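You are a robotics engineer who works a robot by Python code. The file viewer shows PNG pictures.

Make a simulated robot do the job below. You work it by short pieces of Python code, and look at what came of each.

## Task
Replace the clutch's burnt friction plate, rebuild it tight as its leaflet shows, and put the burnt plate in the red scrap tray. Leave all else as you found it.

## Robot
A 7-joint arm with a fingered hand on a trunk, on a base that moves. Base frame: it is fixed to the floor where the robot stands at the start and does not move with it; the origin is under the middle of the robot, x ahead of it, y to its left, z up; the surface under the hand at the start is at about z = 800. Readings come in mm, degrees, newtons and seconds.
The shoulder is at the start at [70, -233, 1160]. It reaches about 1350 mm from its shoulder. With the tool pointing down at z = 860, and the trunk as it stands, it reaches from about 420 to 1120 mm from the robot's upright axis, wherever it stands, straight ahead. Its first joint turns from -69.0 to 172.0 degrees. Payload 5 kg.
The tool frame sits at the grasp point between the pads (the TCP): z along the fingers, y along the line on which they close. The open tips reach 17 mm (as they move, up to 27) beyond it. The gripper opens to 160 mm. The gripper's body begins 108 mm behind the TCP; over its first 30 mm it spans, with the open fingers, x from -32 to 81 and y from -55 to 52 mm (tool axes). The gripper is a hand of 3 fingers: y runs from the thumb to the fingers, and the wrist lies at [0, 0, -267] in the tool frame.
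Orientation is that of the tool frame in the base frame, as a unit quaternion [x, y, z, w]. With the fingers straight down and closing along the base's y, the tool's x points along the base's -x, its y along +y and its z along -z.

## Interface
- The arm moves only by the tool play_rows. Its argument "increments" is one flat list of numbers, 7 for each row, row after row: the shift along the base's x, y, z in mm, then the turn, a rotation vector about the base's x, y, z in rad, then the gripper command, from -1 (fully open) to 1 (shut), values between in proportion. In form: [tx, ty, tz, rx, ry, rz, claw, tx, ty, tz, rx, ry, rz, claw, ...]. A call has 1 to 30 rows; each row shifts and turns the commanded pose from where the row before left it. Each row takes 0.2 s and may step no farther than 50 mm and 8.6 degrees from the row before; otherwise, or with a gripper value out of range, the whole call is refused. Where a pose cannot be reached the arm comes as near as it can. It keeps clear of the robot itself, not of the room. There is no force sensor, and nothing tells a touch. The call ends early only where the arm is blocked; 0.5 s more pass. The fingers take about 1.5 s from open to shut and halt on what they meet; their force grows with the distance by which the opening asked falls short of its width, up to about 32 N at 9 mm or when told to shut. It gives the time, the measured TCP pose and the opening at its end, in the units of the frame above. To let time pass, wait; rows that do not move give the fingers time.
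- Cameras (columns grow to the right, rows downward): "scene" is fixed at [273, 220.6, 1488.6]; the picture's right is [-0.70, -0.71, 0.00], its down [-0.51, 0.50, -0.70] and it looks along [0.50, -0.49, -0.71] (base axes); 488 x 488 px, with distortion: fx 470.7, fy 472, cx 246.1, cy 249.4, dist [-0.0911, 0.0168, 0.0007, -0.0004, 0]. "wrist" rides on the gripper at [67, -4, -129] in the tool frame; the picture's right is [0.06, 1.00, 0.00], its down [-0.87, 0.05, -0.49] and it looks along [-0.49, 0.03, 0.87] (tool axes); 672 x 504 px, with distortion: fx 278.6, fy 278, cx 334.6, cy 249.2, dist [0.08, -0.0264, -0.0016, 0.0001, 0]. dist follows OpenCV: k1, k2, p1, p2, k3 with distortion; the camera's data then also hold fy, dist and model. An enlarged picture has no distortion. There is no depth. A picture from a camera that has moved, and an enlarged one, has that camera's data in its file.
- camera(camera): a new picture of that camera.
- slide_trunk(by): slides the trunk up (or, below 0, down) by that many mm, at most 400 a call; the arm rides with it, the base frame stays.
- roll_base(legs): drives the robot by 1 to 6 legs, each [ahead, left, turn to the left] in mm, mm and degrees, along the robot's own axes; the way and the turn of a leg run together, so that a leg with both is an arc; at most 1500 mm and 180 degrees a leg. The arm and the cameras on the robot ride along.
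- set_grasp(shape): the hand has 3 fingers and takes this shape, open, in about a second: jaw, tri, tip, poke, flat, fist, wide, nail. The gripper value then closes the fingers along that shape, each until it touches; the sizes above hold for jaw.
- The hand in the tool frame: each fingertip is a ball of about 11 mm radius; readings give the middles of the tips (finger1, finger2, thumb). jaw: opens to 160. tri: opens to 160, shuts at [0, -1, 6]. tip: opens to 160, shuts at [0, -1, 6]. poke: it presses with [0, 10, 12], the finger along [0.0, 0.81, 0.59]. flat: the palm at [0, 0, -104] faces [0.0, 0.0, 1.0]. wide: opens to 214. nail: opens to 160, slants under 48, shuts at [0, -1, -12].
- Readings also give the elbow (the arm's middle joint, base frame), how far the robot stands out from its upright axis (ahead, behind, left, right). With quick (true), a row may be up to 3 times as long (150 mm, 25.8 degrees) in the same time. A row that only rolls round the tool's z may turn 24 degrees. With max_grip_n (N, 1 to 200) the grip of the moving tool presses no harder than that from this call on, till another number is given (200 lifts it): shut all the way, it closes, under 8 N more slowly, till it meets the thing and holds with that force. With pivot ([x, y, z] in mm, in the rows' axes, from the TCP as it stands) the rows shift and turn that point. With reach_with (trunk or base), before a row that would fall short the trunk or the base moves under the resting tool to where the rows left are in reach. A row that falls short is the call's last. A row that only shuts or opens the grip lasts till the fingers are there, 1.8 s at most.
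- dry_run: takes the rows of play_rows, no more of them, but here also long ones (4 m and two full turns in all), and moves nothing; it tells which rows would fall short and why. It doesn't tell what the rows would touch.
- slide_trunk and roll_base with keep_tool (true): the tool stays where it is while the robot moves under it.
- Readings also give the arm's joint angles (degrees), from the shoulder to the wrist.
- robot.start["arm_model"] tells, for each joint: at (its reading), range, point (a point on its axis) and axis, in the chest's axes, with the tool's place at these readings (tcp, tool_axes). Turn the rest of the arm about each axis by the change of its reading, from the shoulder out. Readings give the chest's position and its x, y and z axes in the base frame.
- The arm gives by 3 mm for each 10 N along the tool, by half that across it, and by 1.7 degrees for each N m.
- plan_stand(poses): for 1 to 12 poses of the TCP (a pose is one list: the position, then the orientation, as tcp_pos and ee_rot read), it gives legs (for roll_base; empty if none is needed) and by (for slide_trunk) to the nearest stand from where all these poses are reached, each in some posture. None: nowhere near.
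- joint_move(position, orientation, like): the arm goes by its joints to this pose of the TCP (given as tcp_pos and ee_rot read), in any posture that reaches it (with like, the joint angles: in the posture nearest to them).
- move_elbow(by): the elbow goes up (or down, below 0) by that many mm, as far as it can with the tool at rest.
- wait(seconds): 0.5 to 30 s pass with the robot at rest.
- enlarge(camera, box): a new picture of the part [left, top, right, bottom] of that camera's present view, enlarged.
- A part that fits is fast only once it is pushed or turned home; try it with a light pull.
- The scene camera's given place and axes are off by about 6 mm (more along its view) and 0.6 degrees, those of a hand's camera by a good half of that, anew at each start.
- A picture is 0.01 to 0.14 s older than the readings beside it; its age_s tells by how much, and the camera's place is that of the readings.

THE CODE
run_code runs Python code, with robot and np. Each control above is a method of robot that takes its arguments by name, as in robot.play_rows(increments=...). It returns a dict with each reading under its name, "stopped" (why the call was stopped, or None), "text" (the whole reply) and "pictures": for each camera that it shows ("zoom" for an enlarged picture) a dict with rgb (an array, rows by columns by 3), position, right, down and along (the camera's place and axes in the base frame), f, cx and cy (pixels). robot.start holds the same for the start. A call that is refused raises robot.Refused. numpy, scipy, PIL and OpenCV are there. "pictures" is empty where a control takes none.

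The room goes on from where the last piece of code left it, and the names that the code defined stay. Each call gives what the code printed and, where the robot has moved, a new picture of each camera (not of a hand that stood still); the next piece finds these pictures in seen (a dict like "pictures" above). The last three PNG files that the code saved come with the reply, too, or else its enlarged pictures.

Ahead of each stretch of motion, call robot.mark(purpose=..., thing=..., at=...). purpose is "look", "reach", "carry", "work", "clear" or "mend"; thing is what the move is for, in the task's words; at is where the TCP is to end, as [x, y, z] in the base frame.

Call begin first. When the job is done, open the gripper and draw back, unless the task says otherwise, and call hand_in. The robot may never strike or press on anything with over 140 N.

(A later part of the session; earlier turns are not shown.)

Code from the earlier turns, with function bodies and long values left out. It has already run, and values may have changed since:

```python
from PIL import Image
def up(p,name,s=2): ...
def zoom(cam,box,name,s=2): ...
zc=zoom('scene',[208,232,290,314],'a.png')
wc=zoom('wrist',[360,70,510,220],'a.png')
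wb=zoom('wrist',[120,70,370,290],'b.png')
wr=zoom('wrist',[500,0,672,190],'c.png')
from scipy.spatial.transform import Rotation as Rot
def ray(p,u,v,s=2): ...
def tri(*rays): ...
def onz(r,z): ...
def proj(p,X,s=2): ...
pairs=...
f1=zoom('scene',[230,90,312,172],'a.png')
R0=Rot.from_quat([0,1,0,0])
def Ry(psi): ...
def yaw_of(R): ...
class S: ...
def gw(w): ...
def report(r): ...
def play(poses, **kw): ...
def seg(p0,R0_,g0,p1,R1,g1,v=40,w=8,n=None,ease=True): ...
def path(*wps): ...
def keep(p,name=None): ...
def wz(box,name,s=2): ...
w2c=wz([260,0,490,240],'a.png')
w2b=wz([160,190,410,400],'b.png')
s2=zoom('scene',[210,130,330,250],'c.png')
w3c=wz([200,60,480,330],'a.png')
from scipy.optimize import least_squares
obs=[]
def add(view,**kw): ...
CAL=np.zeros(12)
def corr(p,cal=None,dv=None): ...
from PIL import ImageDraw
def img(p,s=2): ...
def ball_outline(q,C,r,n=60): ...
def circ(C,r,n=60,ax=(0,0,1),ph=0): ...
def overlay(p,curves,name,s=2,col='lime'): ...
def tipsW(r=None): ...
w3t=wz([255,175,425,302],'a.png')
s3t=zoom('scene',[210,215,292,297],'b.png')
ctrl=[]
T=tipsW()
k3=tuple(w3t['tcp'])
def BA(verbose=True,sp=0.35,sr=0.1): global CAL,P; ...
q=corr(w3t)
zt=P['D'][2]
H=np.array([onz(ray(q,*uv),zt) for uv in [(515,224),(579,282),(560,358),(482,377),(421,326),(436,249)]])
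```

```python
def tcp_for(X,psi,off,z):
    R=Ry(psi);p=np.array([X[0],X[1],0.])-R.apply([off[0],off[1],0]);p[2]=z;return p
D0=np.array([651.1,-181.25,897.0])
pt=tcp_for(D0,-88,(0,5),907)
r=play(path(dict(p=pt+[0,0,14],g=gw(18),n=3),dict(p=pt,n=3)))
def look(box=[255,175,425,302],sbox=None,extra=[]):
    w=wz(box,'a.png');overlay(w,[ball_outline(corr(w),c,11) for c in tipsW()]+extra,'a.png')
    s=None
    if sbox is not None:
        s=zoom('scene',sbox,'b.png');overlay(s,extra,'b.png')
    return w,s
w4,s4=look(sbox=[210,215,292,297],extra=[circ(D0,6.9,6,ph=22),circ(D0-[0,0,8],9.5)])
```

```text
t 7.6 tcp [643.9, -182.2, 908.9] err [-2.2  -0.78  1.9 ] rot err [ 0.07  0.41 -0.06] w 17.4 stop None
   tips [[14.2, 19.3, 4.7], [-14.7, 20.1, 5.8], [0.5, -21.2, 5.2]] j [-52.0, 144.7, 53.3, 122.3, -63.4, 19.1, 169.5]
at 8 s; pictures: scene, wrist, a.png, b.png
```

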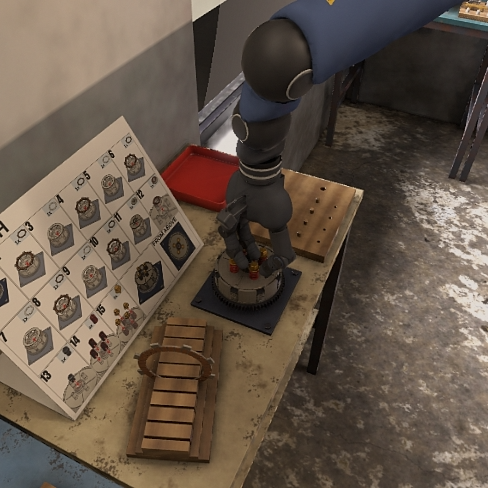

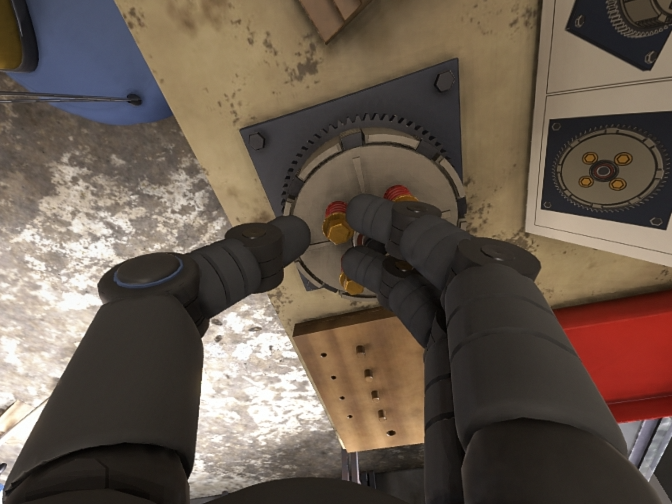

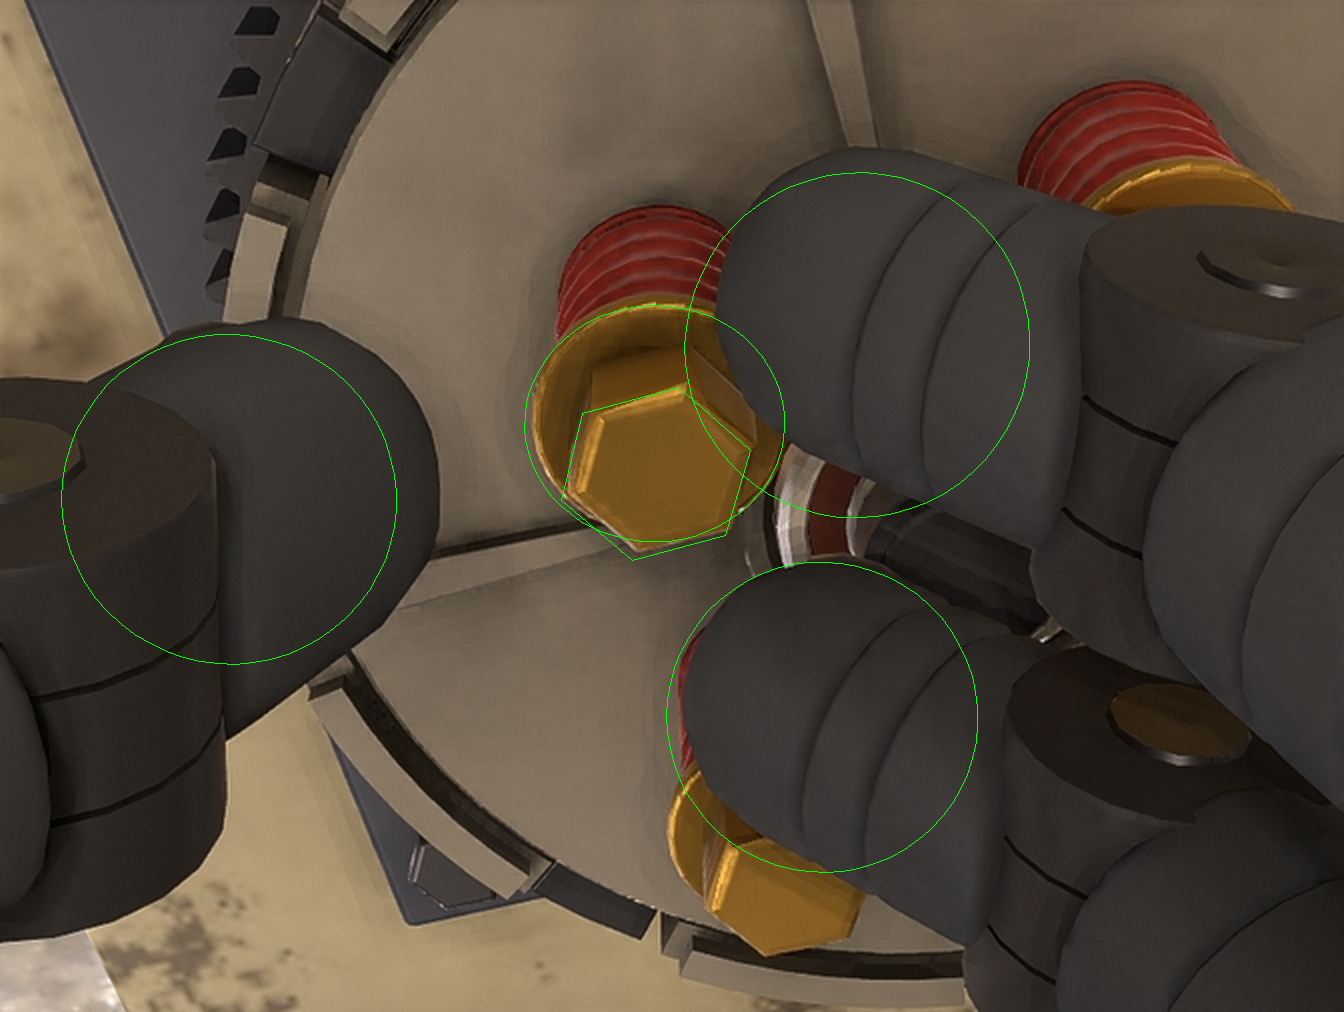

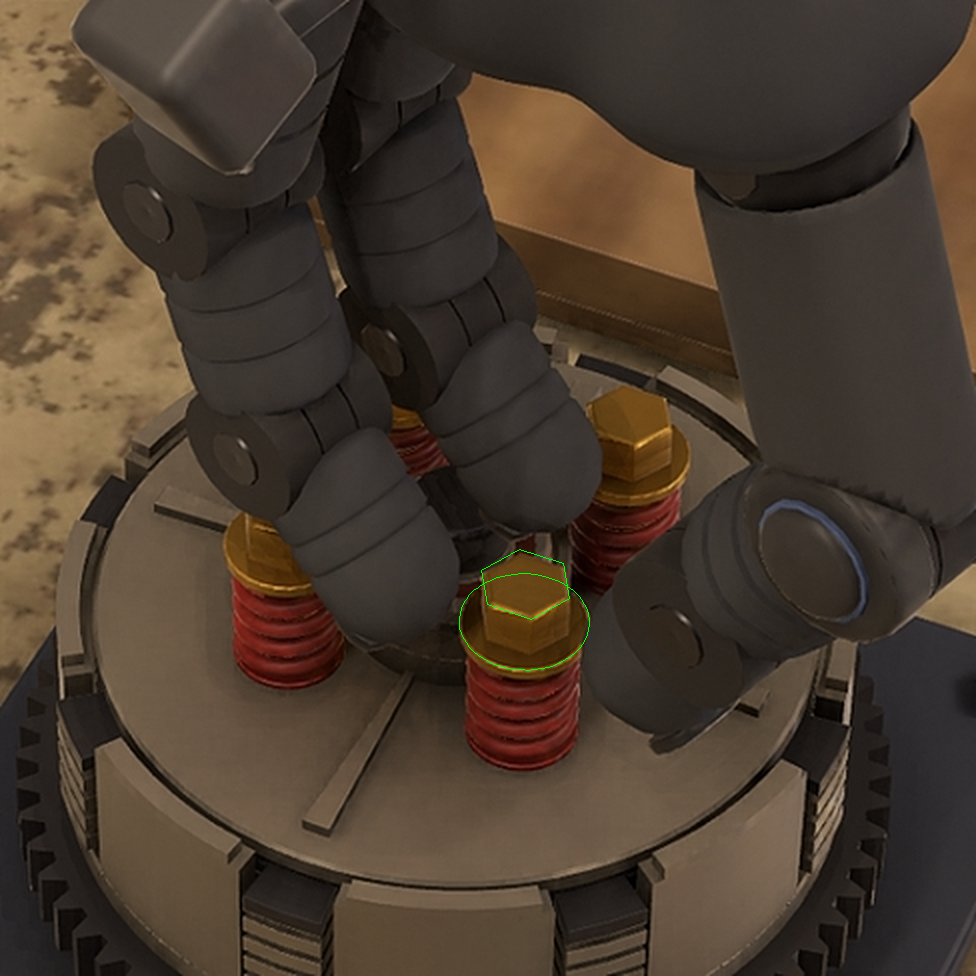

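```python
print(S.p)
r=play(path(dict(p=S.p+[2.0,0.8,-2.4],n=2),dict(g=1,n=1)))
w5,s5=look(sbox=[210,215,292,297],extra=[circ(D0,6.9,6,ph=22),circ(D0-[0,0,8],9.5)])
print(tipsW()-D0)
```

```text
[ 646.1  -181.42  907.  ]
t 9.1 tcp [645.3, -181.4, 906.3] err [-2.8  -0.78  1.7 ] rot err [ 0.15  0.49 -0.06] w 0.0 stop None
   tips [[14.6, 10.6, 5.8], [-15.1, 9.3, 6.2], [0.1, -9.2, 3.3]] j [-52.2, 144.7, 53.2, 122.2, -63.3, 18.9, 169.4]
[[  4.25  14.82   3.45]
 [  3.95 -14.91   2.98]
 [-15.03  -0.35   6.08]]
at 9 s; pictures: scene, wrist, a.png, b.png
```

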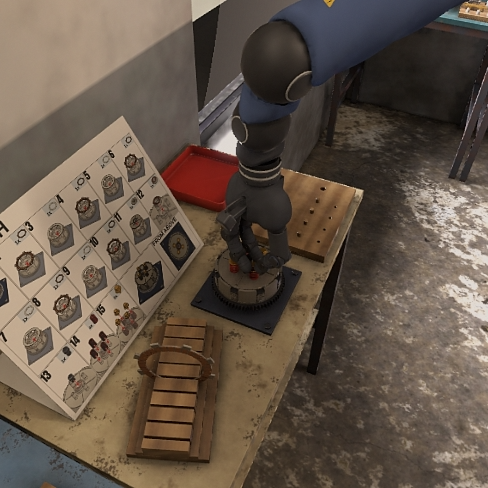

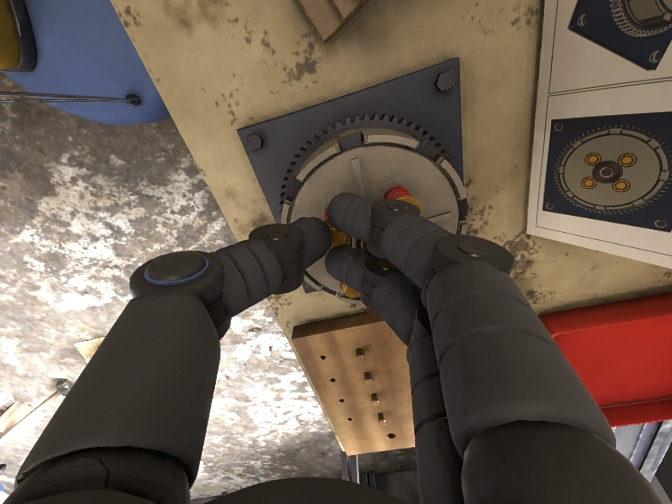

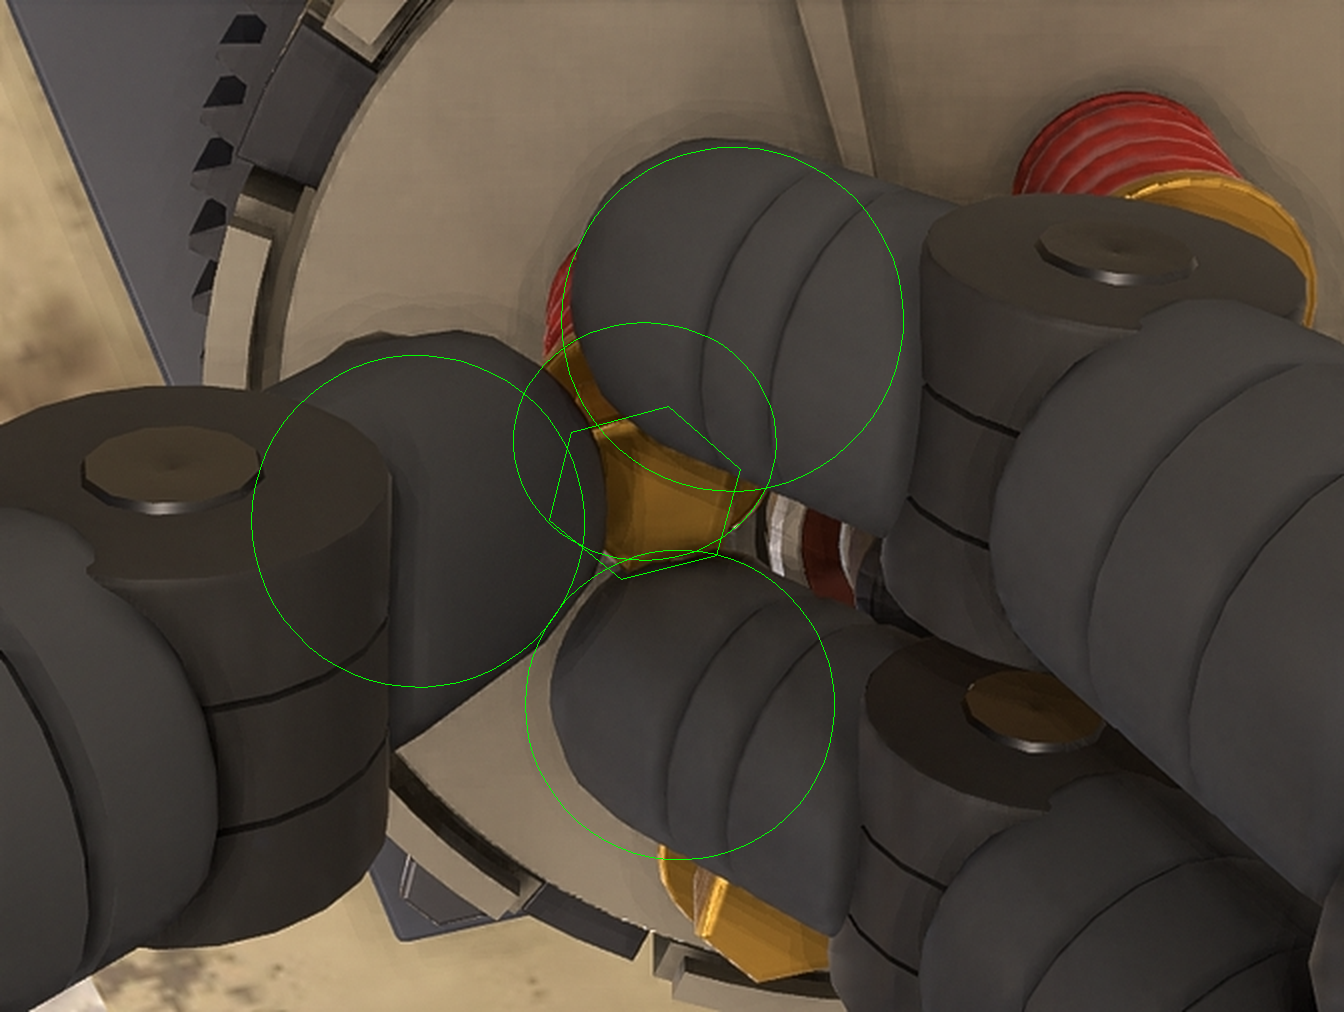

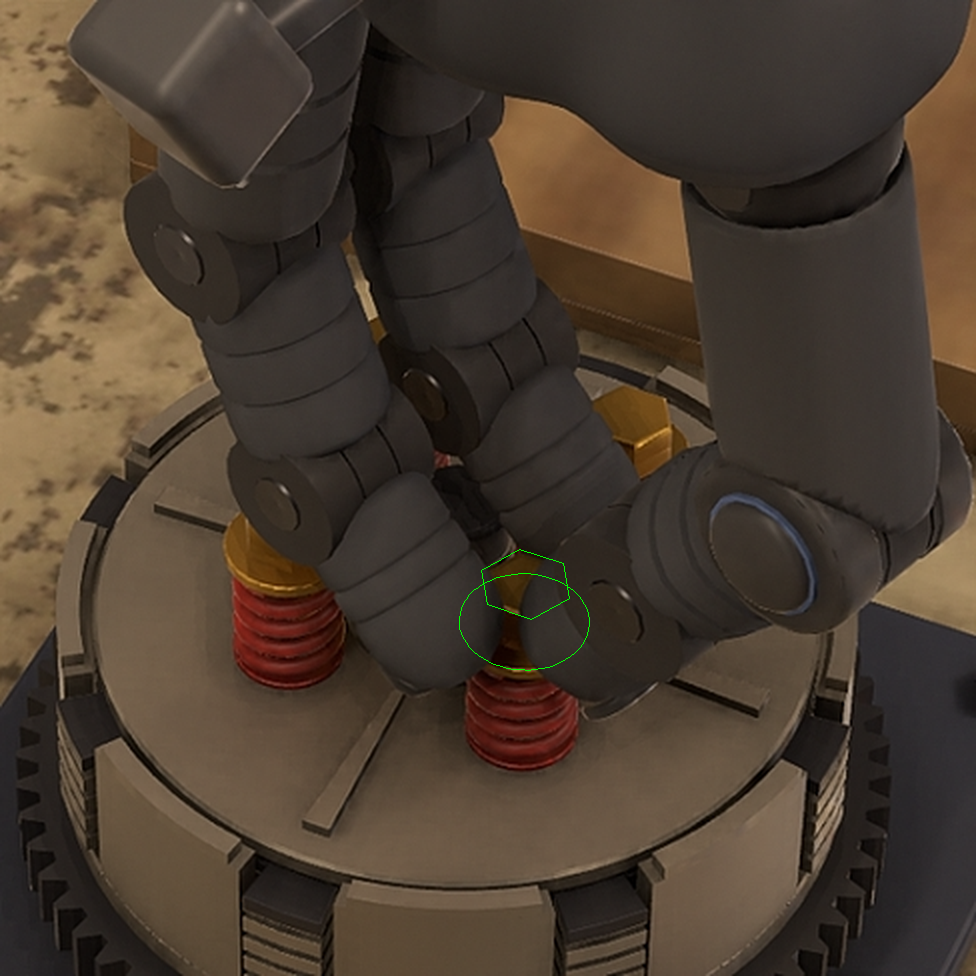

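```python
def turn_rows(piv,ang,dz=0,g=None,step=8.4,p=None,R=None):
    p=S.p if p is None else p; R=S.R if R is None else R; g=S.g if g is None else g
    n=int(np.ceil(abs(ang)/step));out=[]
    for i in range(1,n+1):
        Q=Rot.from_euler('z',ang*i/n,degrees=True)
        out.append((piv+Q.apply(p-piv)+[0,0,dz*i/n],Q*R,g))
    return out
robot.mark(purpose='work',thing='clutch bolt',at=[651,-186,906])
piv=S.p+(D0-np.array(S.last['tcp_pos']))
r=play(turn_rows(piv,90))
w6,s6=look(sbox=[210,215,292,297],extra=[circ(D0,6.9,6,ph=22)])
print(tipsW()-D0)
```

```text
t 11.8 tcp [650.9, -186.7, 908.6] err [-3.15 -0.43  4.  ] rot err [-0.12  0.11 -0.05] w 0.0 stop None
   tips [[14.7, 7.3, 5.6], [-14.8, 5.5, 5.2], [0.1, -5.4, 3.3]] j [-50.3, 145.5, 50.5, 121.5, -61.4, 19.7, 78.8]
[[-15.15   1.33   6.02]
 [ 14.39   0.54   6.36]
 [ -0.12 -10.86   8.31]]
at 12 s; pictures: scene, wrist, a.png, b.png
```

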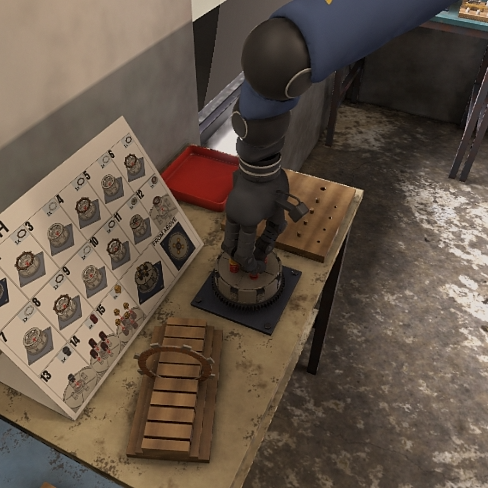

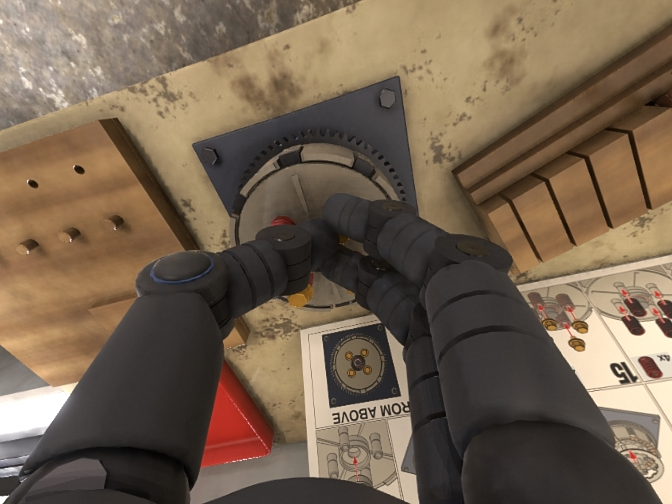

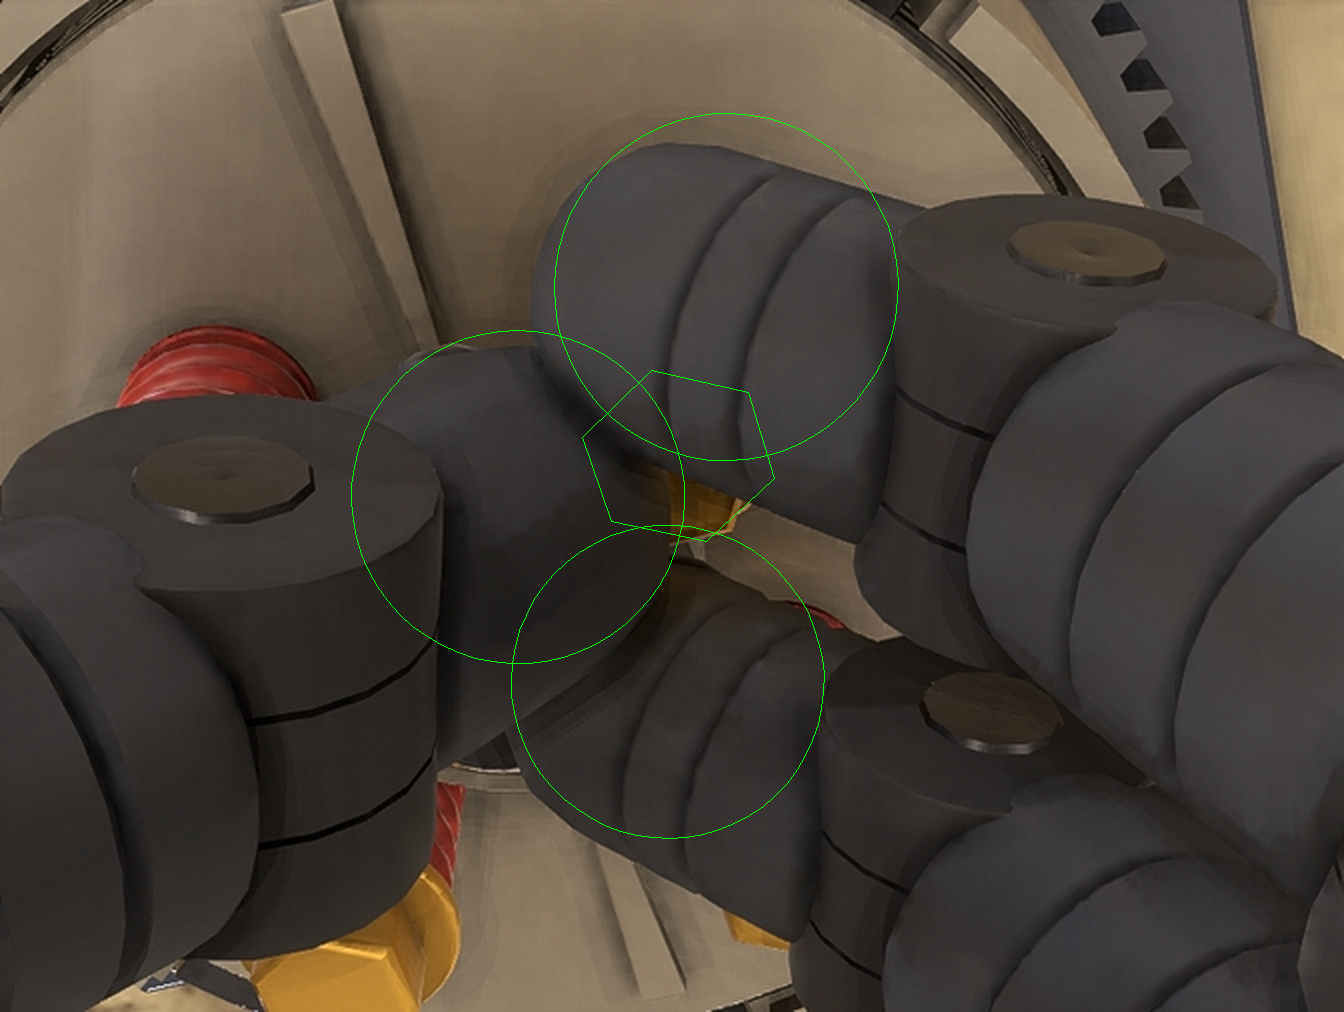

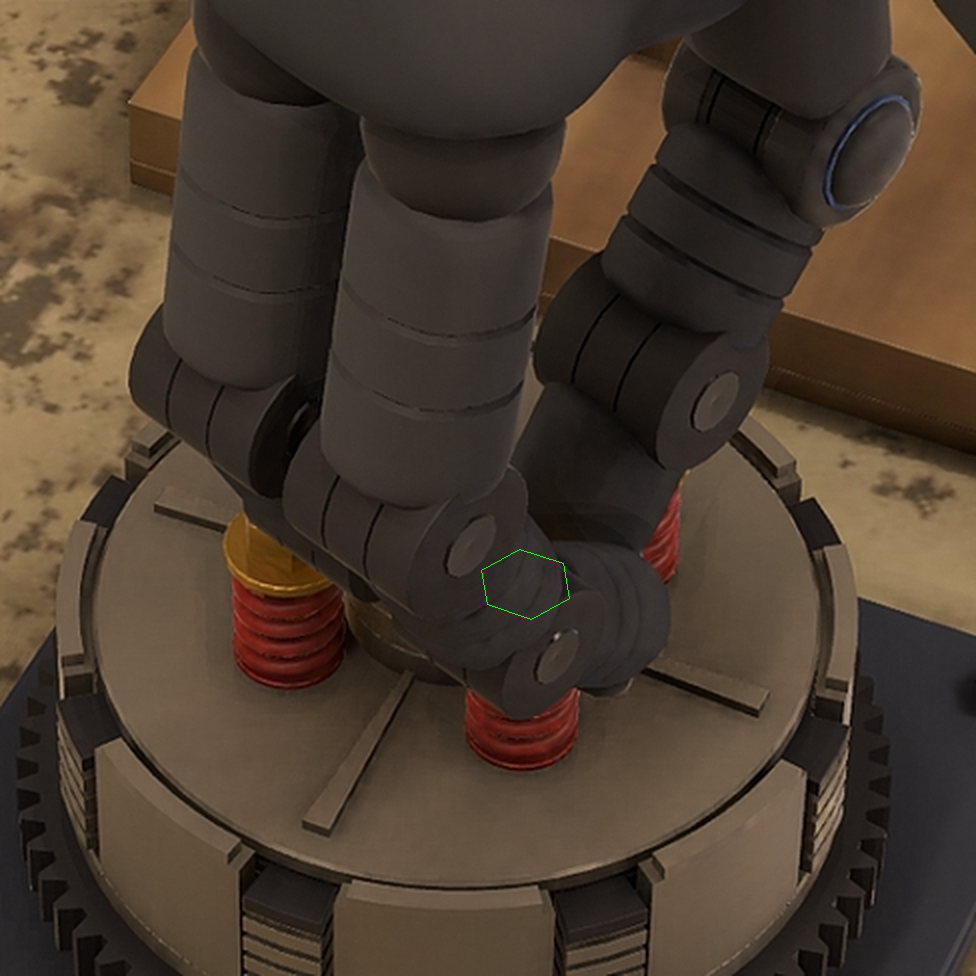

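```python
w=wz([310,215,380,268],'a.png')
im=np.array(Image.open('a.png')).astype(float);Image.fromarray((255*(im/255)**0.6).astype(np.uint8)).save('a.png')
s=zoom('scene',[230,245,280,295],'b.png')
print(S.last['text'])
```

```text
time_s: 11.8
tcp_pos: [650.9, -186.7, 908.6]
ee_rot: [-0.017, 1.0, -0.001, -0.001]
width: 0.0
shape: tip
fingertips: [[14.7, 7.3, 5.6], [-14.8, 5.5, 5.2], [0.1, -5.4, 3.3]]
joint angles: [-50.3, 145.5, 50.5, 121.5, -61.4, 19.7, 78.8]
elbow: [455.2, -527.2, 1445.8]
joints allow a turn about the tool's z of: [90.0, -250.0]
trunk travel left (down, up): [-550.0, 390.0]
robot x, y, heading: [-1.7, -0.2, -0.0]
stands out: [706.0, 280.0, 280.0, 629.0]
chest position: [2.2, -3.7, 1159.1]
chest axes: [[1.0, 0.0, -0.0028], [0.0001, 1.0, 0.0036], [0.0028, -0.0036, 1.0]]
at 12 s; pictures: a.png, b.png
```

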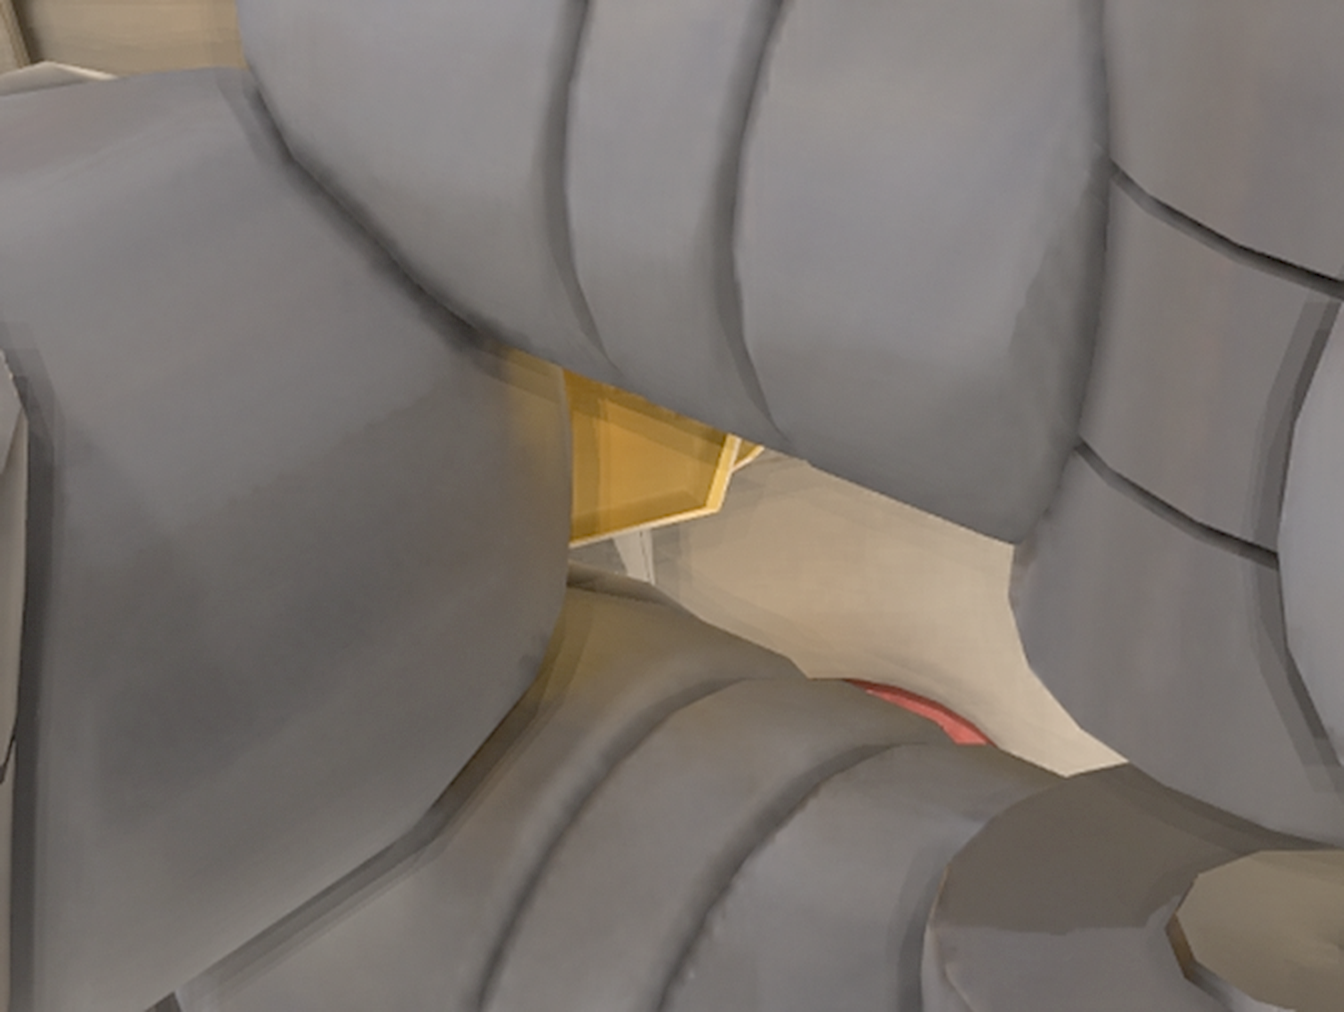

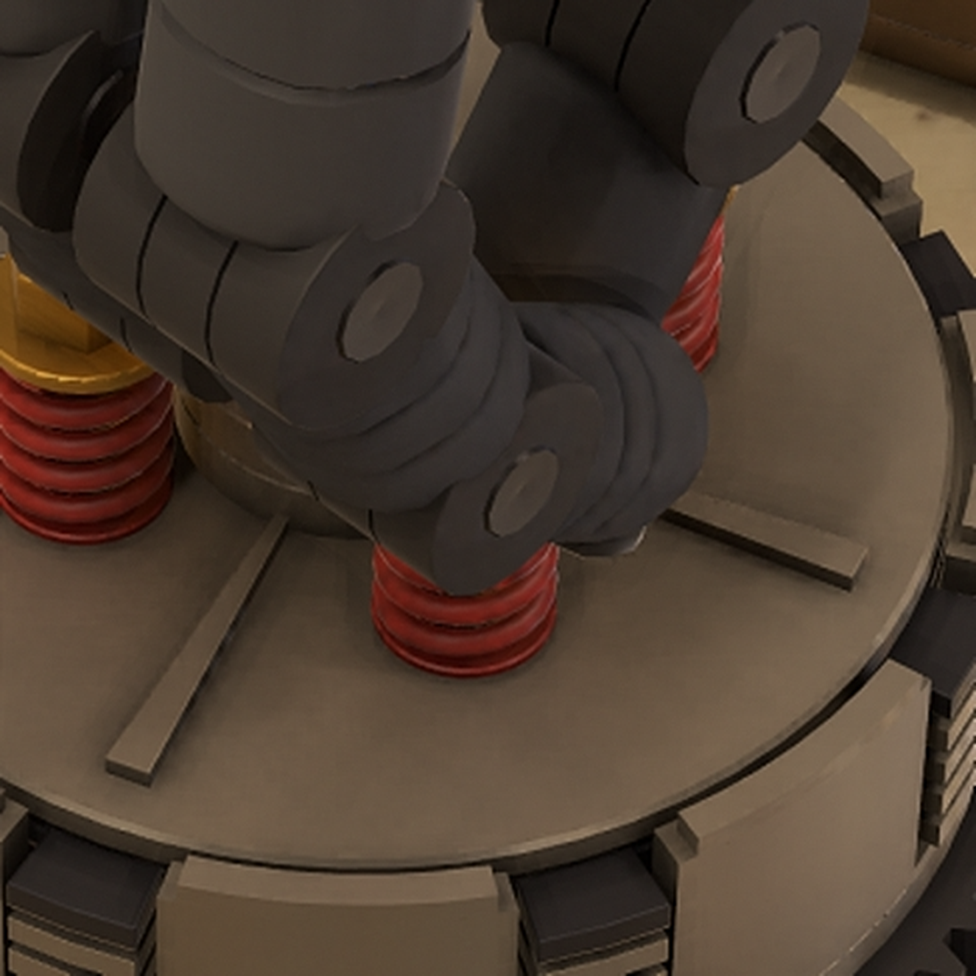

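```python
def tool(X,w): return w['Rt'].inv().apply(X-w['tcp'])
def onplane(r,X0,n):
    o,d=r;return o+d*((X0-o)@n)/(d@n)
for nm,(s,w,a,b) in {'thumb dip 5':(s5,w5,(614,611),(173,466)),'f1 dip 5':(s5,w5,(278,503),(1117,250)),'f2 dip 5':(s5,w5,(428,395),(1035,706)),
   'f2 dip 4':(s4,w4,(384,349),(1180,719)),'f1 dip 6':(s6,w6,(557,656),(1087,250))}.items():
    X,e=tri(ray(corr(s),*a),ray(corr(w),*b));print(nm,tool(X,w),e)
def toolplane(s,w,uv,x):
    n=w['Rt'].apply([1,0,0]);return tool(onplane(ray(corr(s),*uv),w['tcp']+n*x,n),w)
for x in (0,3,6):
    print(x,'thumb nail s4',toolplane(s4,w4,(655,750),x),toolplane(s4,w4,(735,712),x),' s5',toolplane(s5,w5,(590,718),x),toolplane(s5,w5,(660,686),x))
    print(x,'f1 nail s5',toolplane(s5,w5,(420,693),15+x))
print('thumb pip',toolplane(s5,w5,(763,560),17),toolplane(s4,w4,(812,560),17))
print('f1 pip',toolplane(s5,w5,(178,255),29),toolplane(s4,w4,(150,212),29))
im=img(s5,4).crop((500,900,1700,1600));a=np.array(im).astype(float);Image.fromarray((255*(a/255)**0.55).astype(np.uint8)).save('a.png')
im=img(s2,4).crop((100,900,1900,1600));a=np.array(im).astype(float);Image.fromarray((255*(a/255)**0.55).astype(np.uint8)).save('b.png')
```

```text
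thumb dip 5 [ 12.39 -21.77 -15.06] [0.18, 0.18]
f1 dip 5 [26.07 30.5  -9.53] [0.44, 0.44]
f2 dip 5 [-5.58 31.04 -7.75] [0.44, 0.44]
f2 dip 4 [-3.97 40.36 -9.91] [0.3, 0.3]
f1 dip 6 [24.28 26.45 -8.91] [0.31, 0.31]
0 thumb nail s4 [ -0.   -17.94  28.88] [  0.   -32.34   9.54]  s5 [ 0.   -7.37 27.96] [ -0.   -20.41  11.1 ]
0 f1 nail s5 [15.   12.6  25.74]
3 thumb nail s4 [  3.   -20.46  24.45] [  3.   -34.75   5.25]  s5 [ 3.   -9.99 23.52] [  3.   -22.93   6.79]
3 f1 nail s5 [18.    9.74 21.16]
6 thumb nail s4 [  6.   -22.98  20.02] [  6.   -37.17   0.97]  s5 [  6.   -12.6   19.09] [  6.   -25.45   2.48]
6 f1 nail s5 [21.    6.88 16.58]
thumb pip [ 17.   -51.26 -50.41] [ 17.   -57.28 -52.9 ]
f1 pip [ 29.    45.35 -50.48] [ 29.    52.88 -51.64]
at 12 s; pictures: a.png, b.png
```

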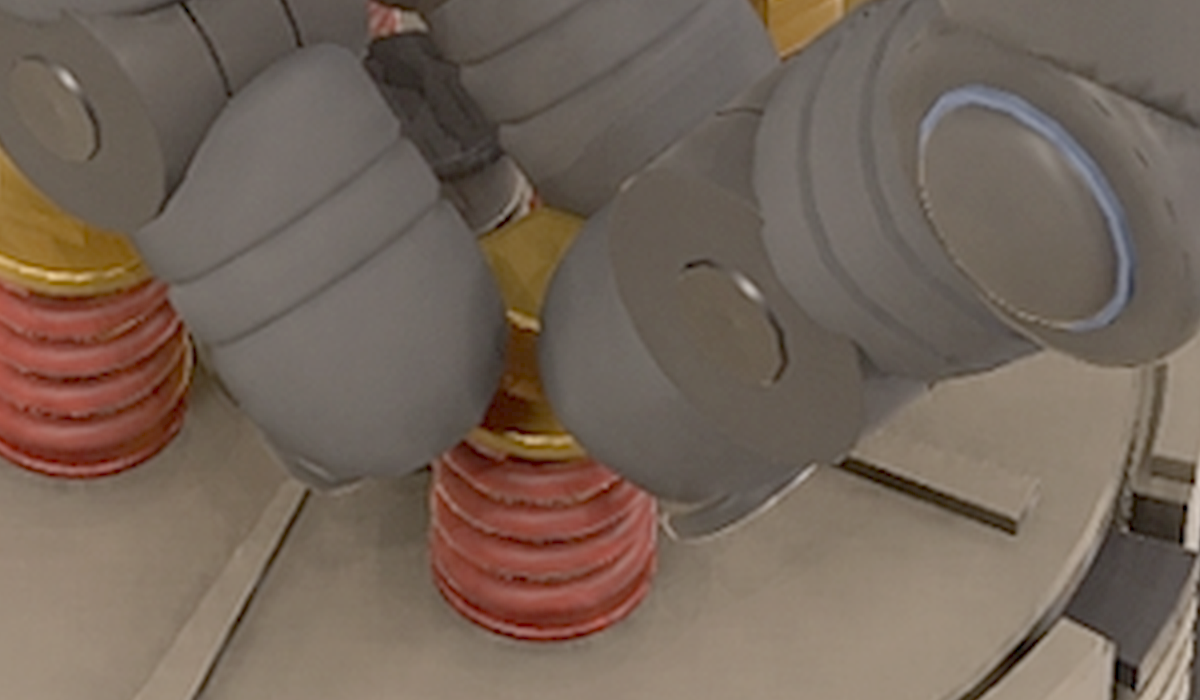

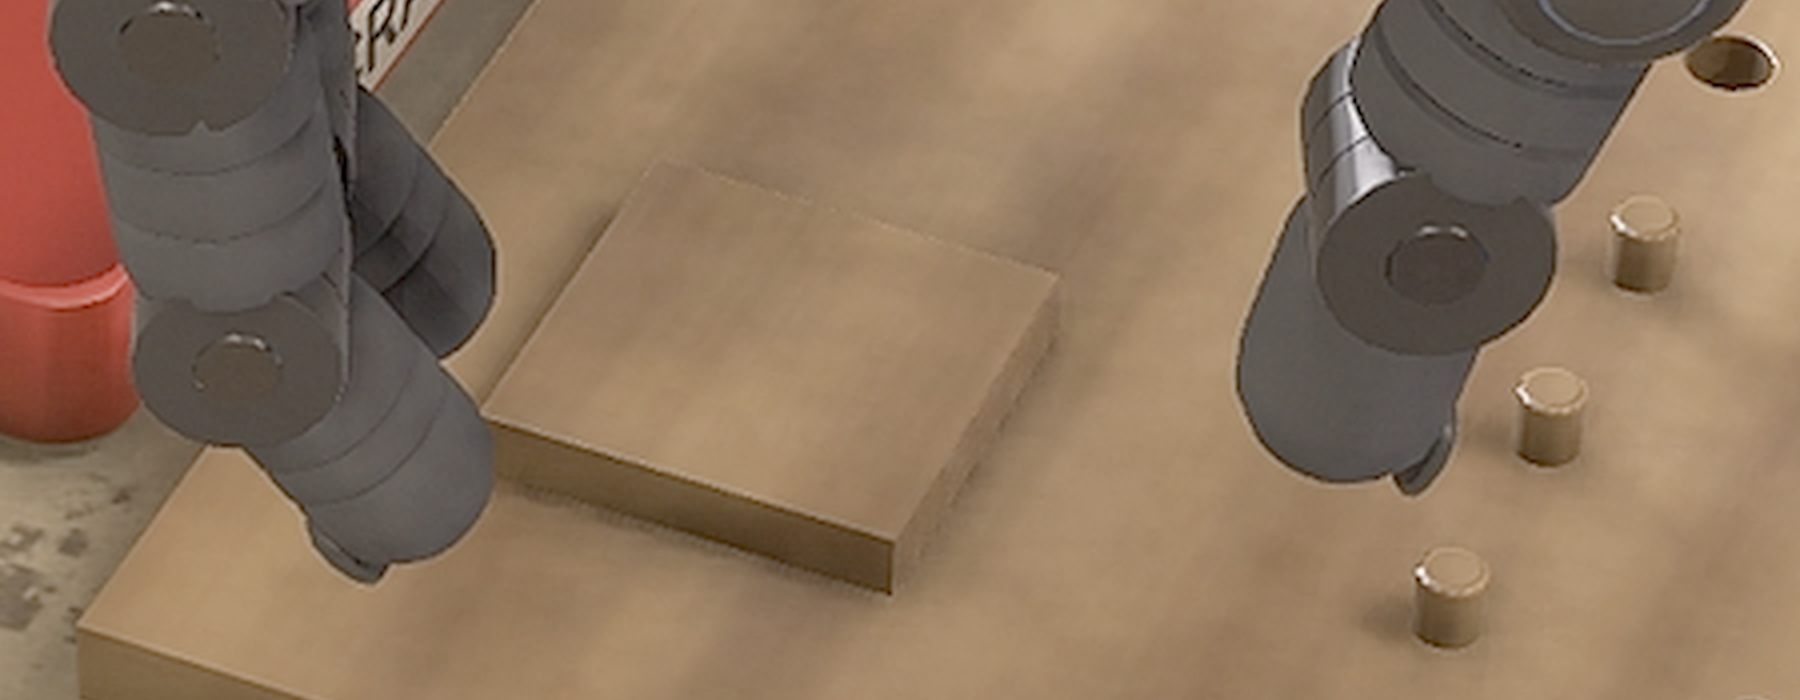

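```python
def crop(p,box,k=4,gam=0.55):
    # box in 2x coords
    im=Image.fromarray(p['rgb']).resize((p['rgb'].shape[1]*2*k,p['rgb'].shape[0]*2*k),Image.LANCZOS).crop([b*k for b in box])
    a=np.array(im).astype(float);return Image.fromarray((255*(a/255)**gam).astype(np.uint8))
def sheet(ims,name,cols=2):
    w=max(i.width for i in ims);h=max(i.height for i in ims);rows=(len(ims)+cols-1)//cols
    o=Image.new('RGB',(w*cols,h*rows))
    for k,i in enumerate(ims): o.paste(i,(k%cols*w,k//cols*h))
    o.save(name)
sheet([crop(s4,(600,660,760,780)),crop(w4,(130,280,290,400)),crop(s3t,(580,500,740,620)),crop(w3t,(60,280,220,400))],'a.png')
sheet([crop(f1,(130,730,290,860)),crop(f1,(300,820,460,950)),crop(s2,(180,650,340,770)),crop(s2,(660,600,820,720))],'b.png')
```

```text
at 12 s; pictures: a.png, b.png
```

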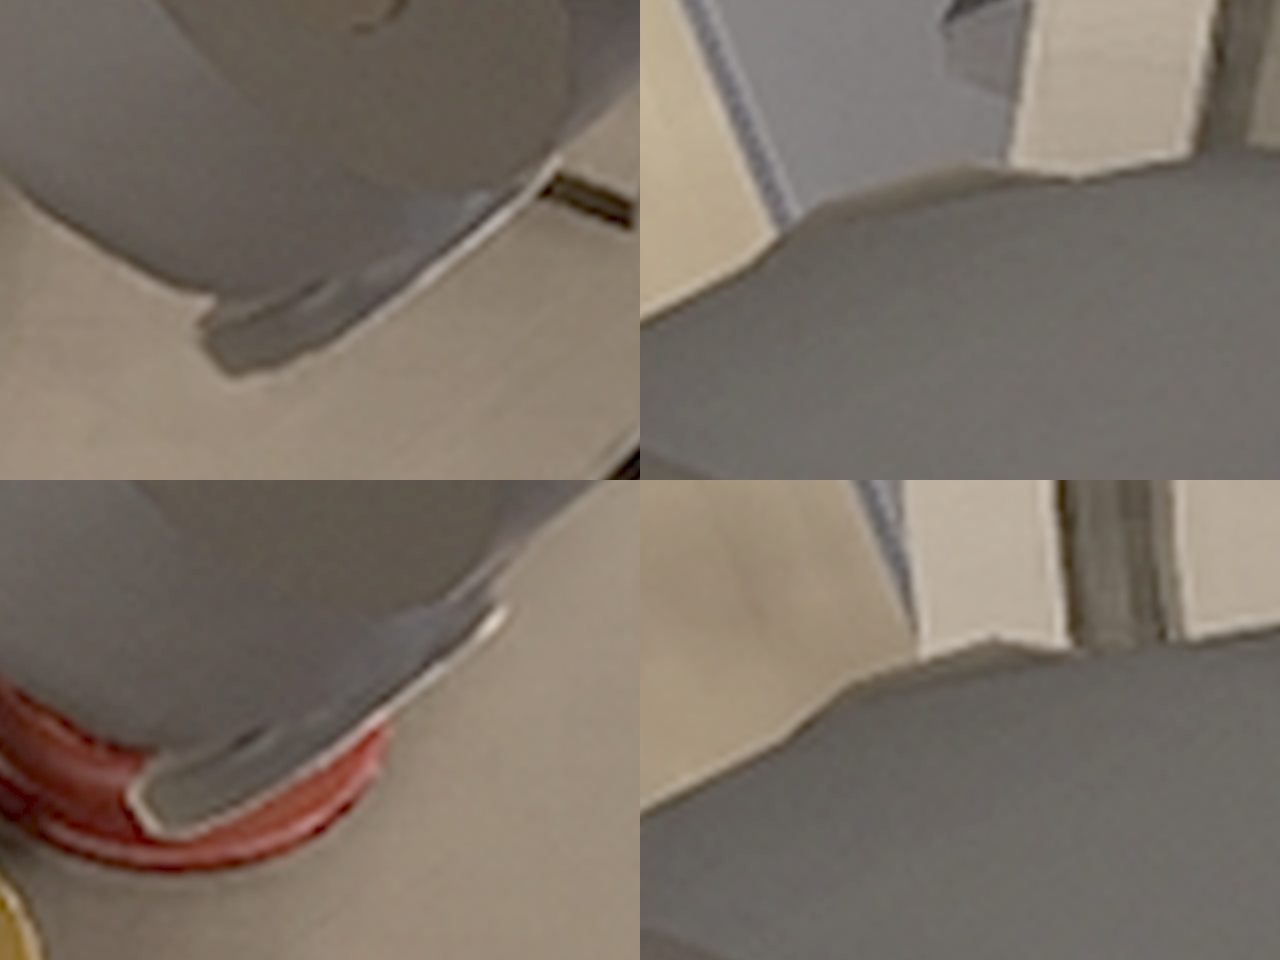

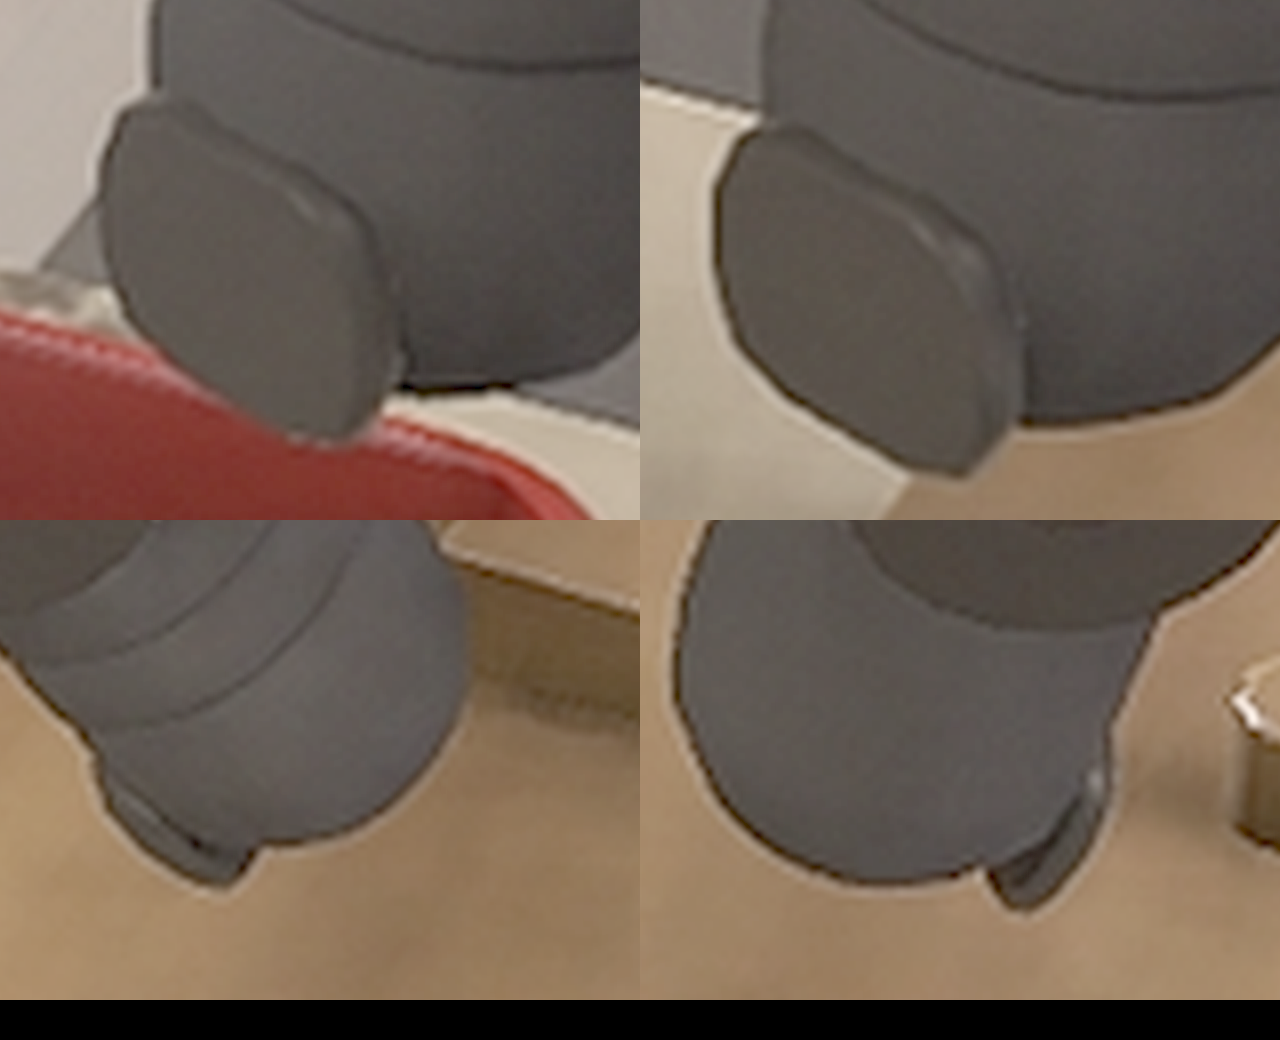

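```python
def finger_pts(c,slant,r,L,hubr,sgn,nw,nl):
    # tool frame; sgn=+1 finger (leans to +y), -1 thumb
    s=np.radians(slant);a=np.array([0,-sgn*np.sin(s),np.cos(s)]);n=np.array([0,sgn*np.cos(s),np.sin(s)]);ex=np.array([1.,0,0])
    pts=[]
    for ph in np.linspace(0,2*np.pi,24,endpoint=False):
        e=np.cos(ph)*n+np.sin(ph)*ex
        for t in np.linspace(0,np.pi/2,7): pts.append(c+r*(np.cos(t)*e+np.sin(t)*a))
        for l in np.linspace(2,L,10): pts.append(c-a*l+(r+0.5*l/L)*e)
        for x in (-hubr,0,hubr): pts.append(c-a*L+hubr*(np.cos(ph)*n+np.sin(ph)*a)+ex*x)
    nail=[]
    for ph in np.linspace(0,2*np.pi,24,endpoint=False):
        u=np.sign(np.cos(ph))*abs(np.cos(ph))**0.6*nw;v=np.sign(np.sin(ph))*abs(np.sin(ph))**0.6*nl
        nail.append(c+n*(r+1)+ex*u+a*(v+0.8))
    return np.array(pts),np.array(nail)
def hand_pts(w,free=None):
    yf=10.8+0.47*w;yt=-12-0.5*w
    return {'f1':finger_pts(np.array([15,yf,5.8]),52,10,25,11,1,6.5,6),
            'f2':finger_pts(np.array([-15,yf if free is None else free,5.8]),52,10,25,11,1,6.5,6),
            'th':finger_pts(np.array([0,yt,5.]),33,11.5,22.5,12.3,-1,7.5,6.5)}
def sd_cyl(X,c,r,z0,z1):
    dr=np.hypot(X[:,0]-c[0],X[:,1]-c[1])-r;dz=np.maximum(X[:,2]-z1,z0-X[:,2])
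    return np.where((dr>0)&(dz>0),np.hypot(dr,dz),np.maximum(dr,dz))
def clear(theta,w,z,free=None,tilt=0):
    R=Rot.from_euler('z',theta+60.6,degrees=True)*R0
    R=R*Rot.from_rotvec(np.radians(tilt)*np.array([15,27.9,0])/31.68)
    c=np.array([0,0,z-5.5]);out={}
    for k,(pts,nail) in hand_pts(w,free).items():
        for kk,X in ((k,pts),(k+'n',nail)):
            X=R.apply(X-[7.8,0,5.5])+c
            nb=min(min(sd_cyl(X,b,6.7,889,897).min(),sd_cyl(X,b,9.5,887,889).min(),sd_cyl(X,b,8.2,866,887).min()) for b in ((27,27),(27,-27)))
            out[kk]=min(nb,sd_cyl(X,(27,0),7.9,879,888.5).min())
    return out
for th in range(0,360,10):
    a=clear(th,5,903.7,5);b=clear(th,13,903.7)
    print(th,'closed',{k:round(float(v),1) for k,v in a.items() if v<1.5},' open',{k:round(float(v),1) for k,v in b.items() if v<1.5})
```

```text
0 closed {'th': -0.3, 'thn': -2.6}  open {'th': -1.0, 'thn': -2.6}
10 closed {'th': -0.0, 'thn': -2.7}  open {'th': -1.0, 'thn': -2.7}
20 closed {'th': -0.0, 'thn': -2.3}  open {'th': -1.0, 'thn': -2.7}
30 closed {'th': 1.3, 'thn': -1.7}  open {'th': 0.1, 'thn': -2.6}
40 closed {'thn': -0.6}  open {'th': 0.8, 'thn': -1.2}
50 closed {'thn': 0.9}  open {'th': -0.2, 'thn': -2.2}
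60 closed {}  open {'th': -0.1, 'thn': -0.6}
70 closed {}  open {'th': 1.1, 'thn': -0.4}
80 closed {}  open {}
90 closed {}  open {}
100 closed {}  open {}
110 closed {}  open {}
120 closed {}  open {}
130 closed {}  open {'f1': 1.5}
140 closed {}  open {'f1': -0.1, 'f1n': 1.4}
150 closed {}  open {'f1': -0.3}
160 closed {'f1': 1.4, 'f1n': -1.0}  open {'f1': 0.4, 'f1n': -0.2}
170 closed {'f1': 0.7, 'f1n': -1.8}  open {'f1': 0.3, 'f1n': -2.8}
180 closed {'f1': 0.5, 'f1n': -1.4}  open {'f1': -0.3, 'f1n': -2.8}
190 closed {'f1': 0.7, 'f1n': 0.2}  open {'f1': -0.5, 'f1n': -1.4, 'f2': -0.9, 'f2n': 0.6}
200 closed {'f1n': 0.4}  open {'f1': 0.2, 'f1n': -1.2, 'f2': -2.7, 'f2n': -3.4}
210 closed {'f1n': 0.2, 'f2': 0.6}  open {'f1': 0.5, 'f1n': -1.4, 'f2': -4.0, 'f2n': -3.4}
220 closed {'f1n': 1.3, 'f2': -0.1, 'f2n': 0.7}  open {'f1': 1.5, 'f1n': 0.2, 'f2': -3.5, 'f2n': -1.6}
230 closed {'f2': -1.1, 'f2n': -0.5}  open {'f1': -0.1, 'f1n': 1.4, 'f2': -2.8, 'f2n': -0.7}
240 closed {'f2': -1.2, 'f2n': -0.3}  open {'f1': -0.3, 'f2': -0.4, 'f2n': -2.4}
250 closed {'f2': -0.7, 'f2n': 1.3}  open {'f1': 0.4, 'f2': -0.5, 'f2n': -3.4}
260 closed {'f2': 0.6, 'f2n': 0.2}  open {'f2': -0.5, 'f2n': -3.5}
270 closed {'f2': -0.5, 'f2n': -1.0}  open {'f2': -0.5, 'f2n': -2.8}
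280 closed {'f2': -0.5, 'f2n': -3.5}  open {'f2': -0.9, 'f2n': 0.6}
290 closed {'f2': -0.5, 'f2n': -3.5}  open {'f2': -2.7, 'f2n': -3.4}
300 closed {'f2': -0.5, 'f2n': -1.0}  open {'f2': -4.0, 'f2n': -3.4}
310 closed {'f2': -0.1, 'f2n': 0.7, 'thn': 1.2}  open {'f2': -3.5, 'f2n': -1.6, 'th': 0.8, 'thn': -0.6}
320 closed {'f2': -1.1, 'f2n': -0.5, 'thn': 0.9}  open {'f2': -2.8, 'f2n': -0.7, 'th': -0.2, 'thn': -2.2}
330 closed {'f2': -1.2, 'f2n': -0.3, 'th': 1.3}  open {'f2': -0.4, 'th': -0.1, 'thn': -0.6}
340 closed {'f2': -0.7, 'f2n': 1.3, 'th': 0.2, 'thn': -0.5}  open {'th': 0.2, 'thn': -0.4}
350 closed {'f2': 0.9, 'th': -0.5, 'thn': -2.3}  open {'th': -0.7, 'thn': -1.7}
at 12 s; pictures: none, as the robot has not moved
```

```python
CC=np.array([675.6,-192.1])
def inward(B): return np.degrees(np.arctan2(CC[1]-B[1],CC[0]-B[0]))
OFF=np.array([7.8,0.0])
def pinch(B,theta,z,dy=0.0):
    psi=inward(B)+theta+60.6
    return tcp_for(B,psi,(OFF[0],OFF[1]+dy),z),Ry(psi)
def rebase(extra=(0,0,0)): S.p=np.array(S.last['tcp_pos'],float)+np.array(extra)
S.p=S.p+np.array([-2.9,-0.6,1.8])
robot.mark(purpose='mend',thing='clutch bolt',at=[650,-173,904])
p1,R1=pinch(D0,70,914)
rows=path(dict(p=S.p+[0,0,5],g=gw(14),n=2,ease=False),dict(p=S.p+[0,0,10],n=1),dict(p=p1,R=R1,w=20))
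r=play(rows,quick=True)
w7,s7=look(sbox=[210,215,292,297],extra=[circ(D0,6.9,6,ph=52),circ(D0-[0,0,8],9.5)])
```

```text
t 14.3 tcp [649.0, -173.5, 913.1] err [ 0.14  0.28 -0.9 ] rot err [0.21 0.28 0.28] w 13.0 stop None
   tips [[14.6, 18.0, 7.0], [-15.4, 17.3, 6.3], [-0.3, -18.9, 5.1]] j [-49.5, 146.9, 50.3, 121.8, -60.1, 20.5, -24.5]
at 14 s; pictures: scene, wrist, a.png, b.png
```

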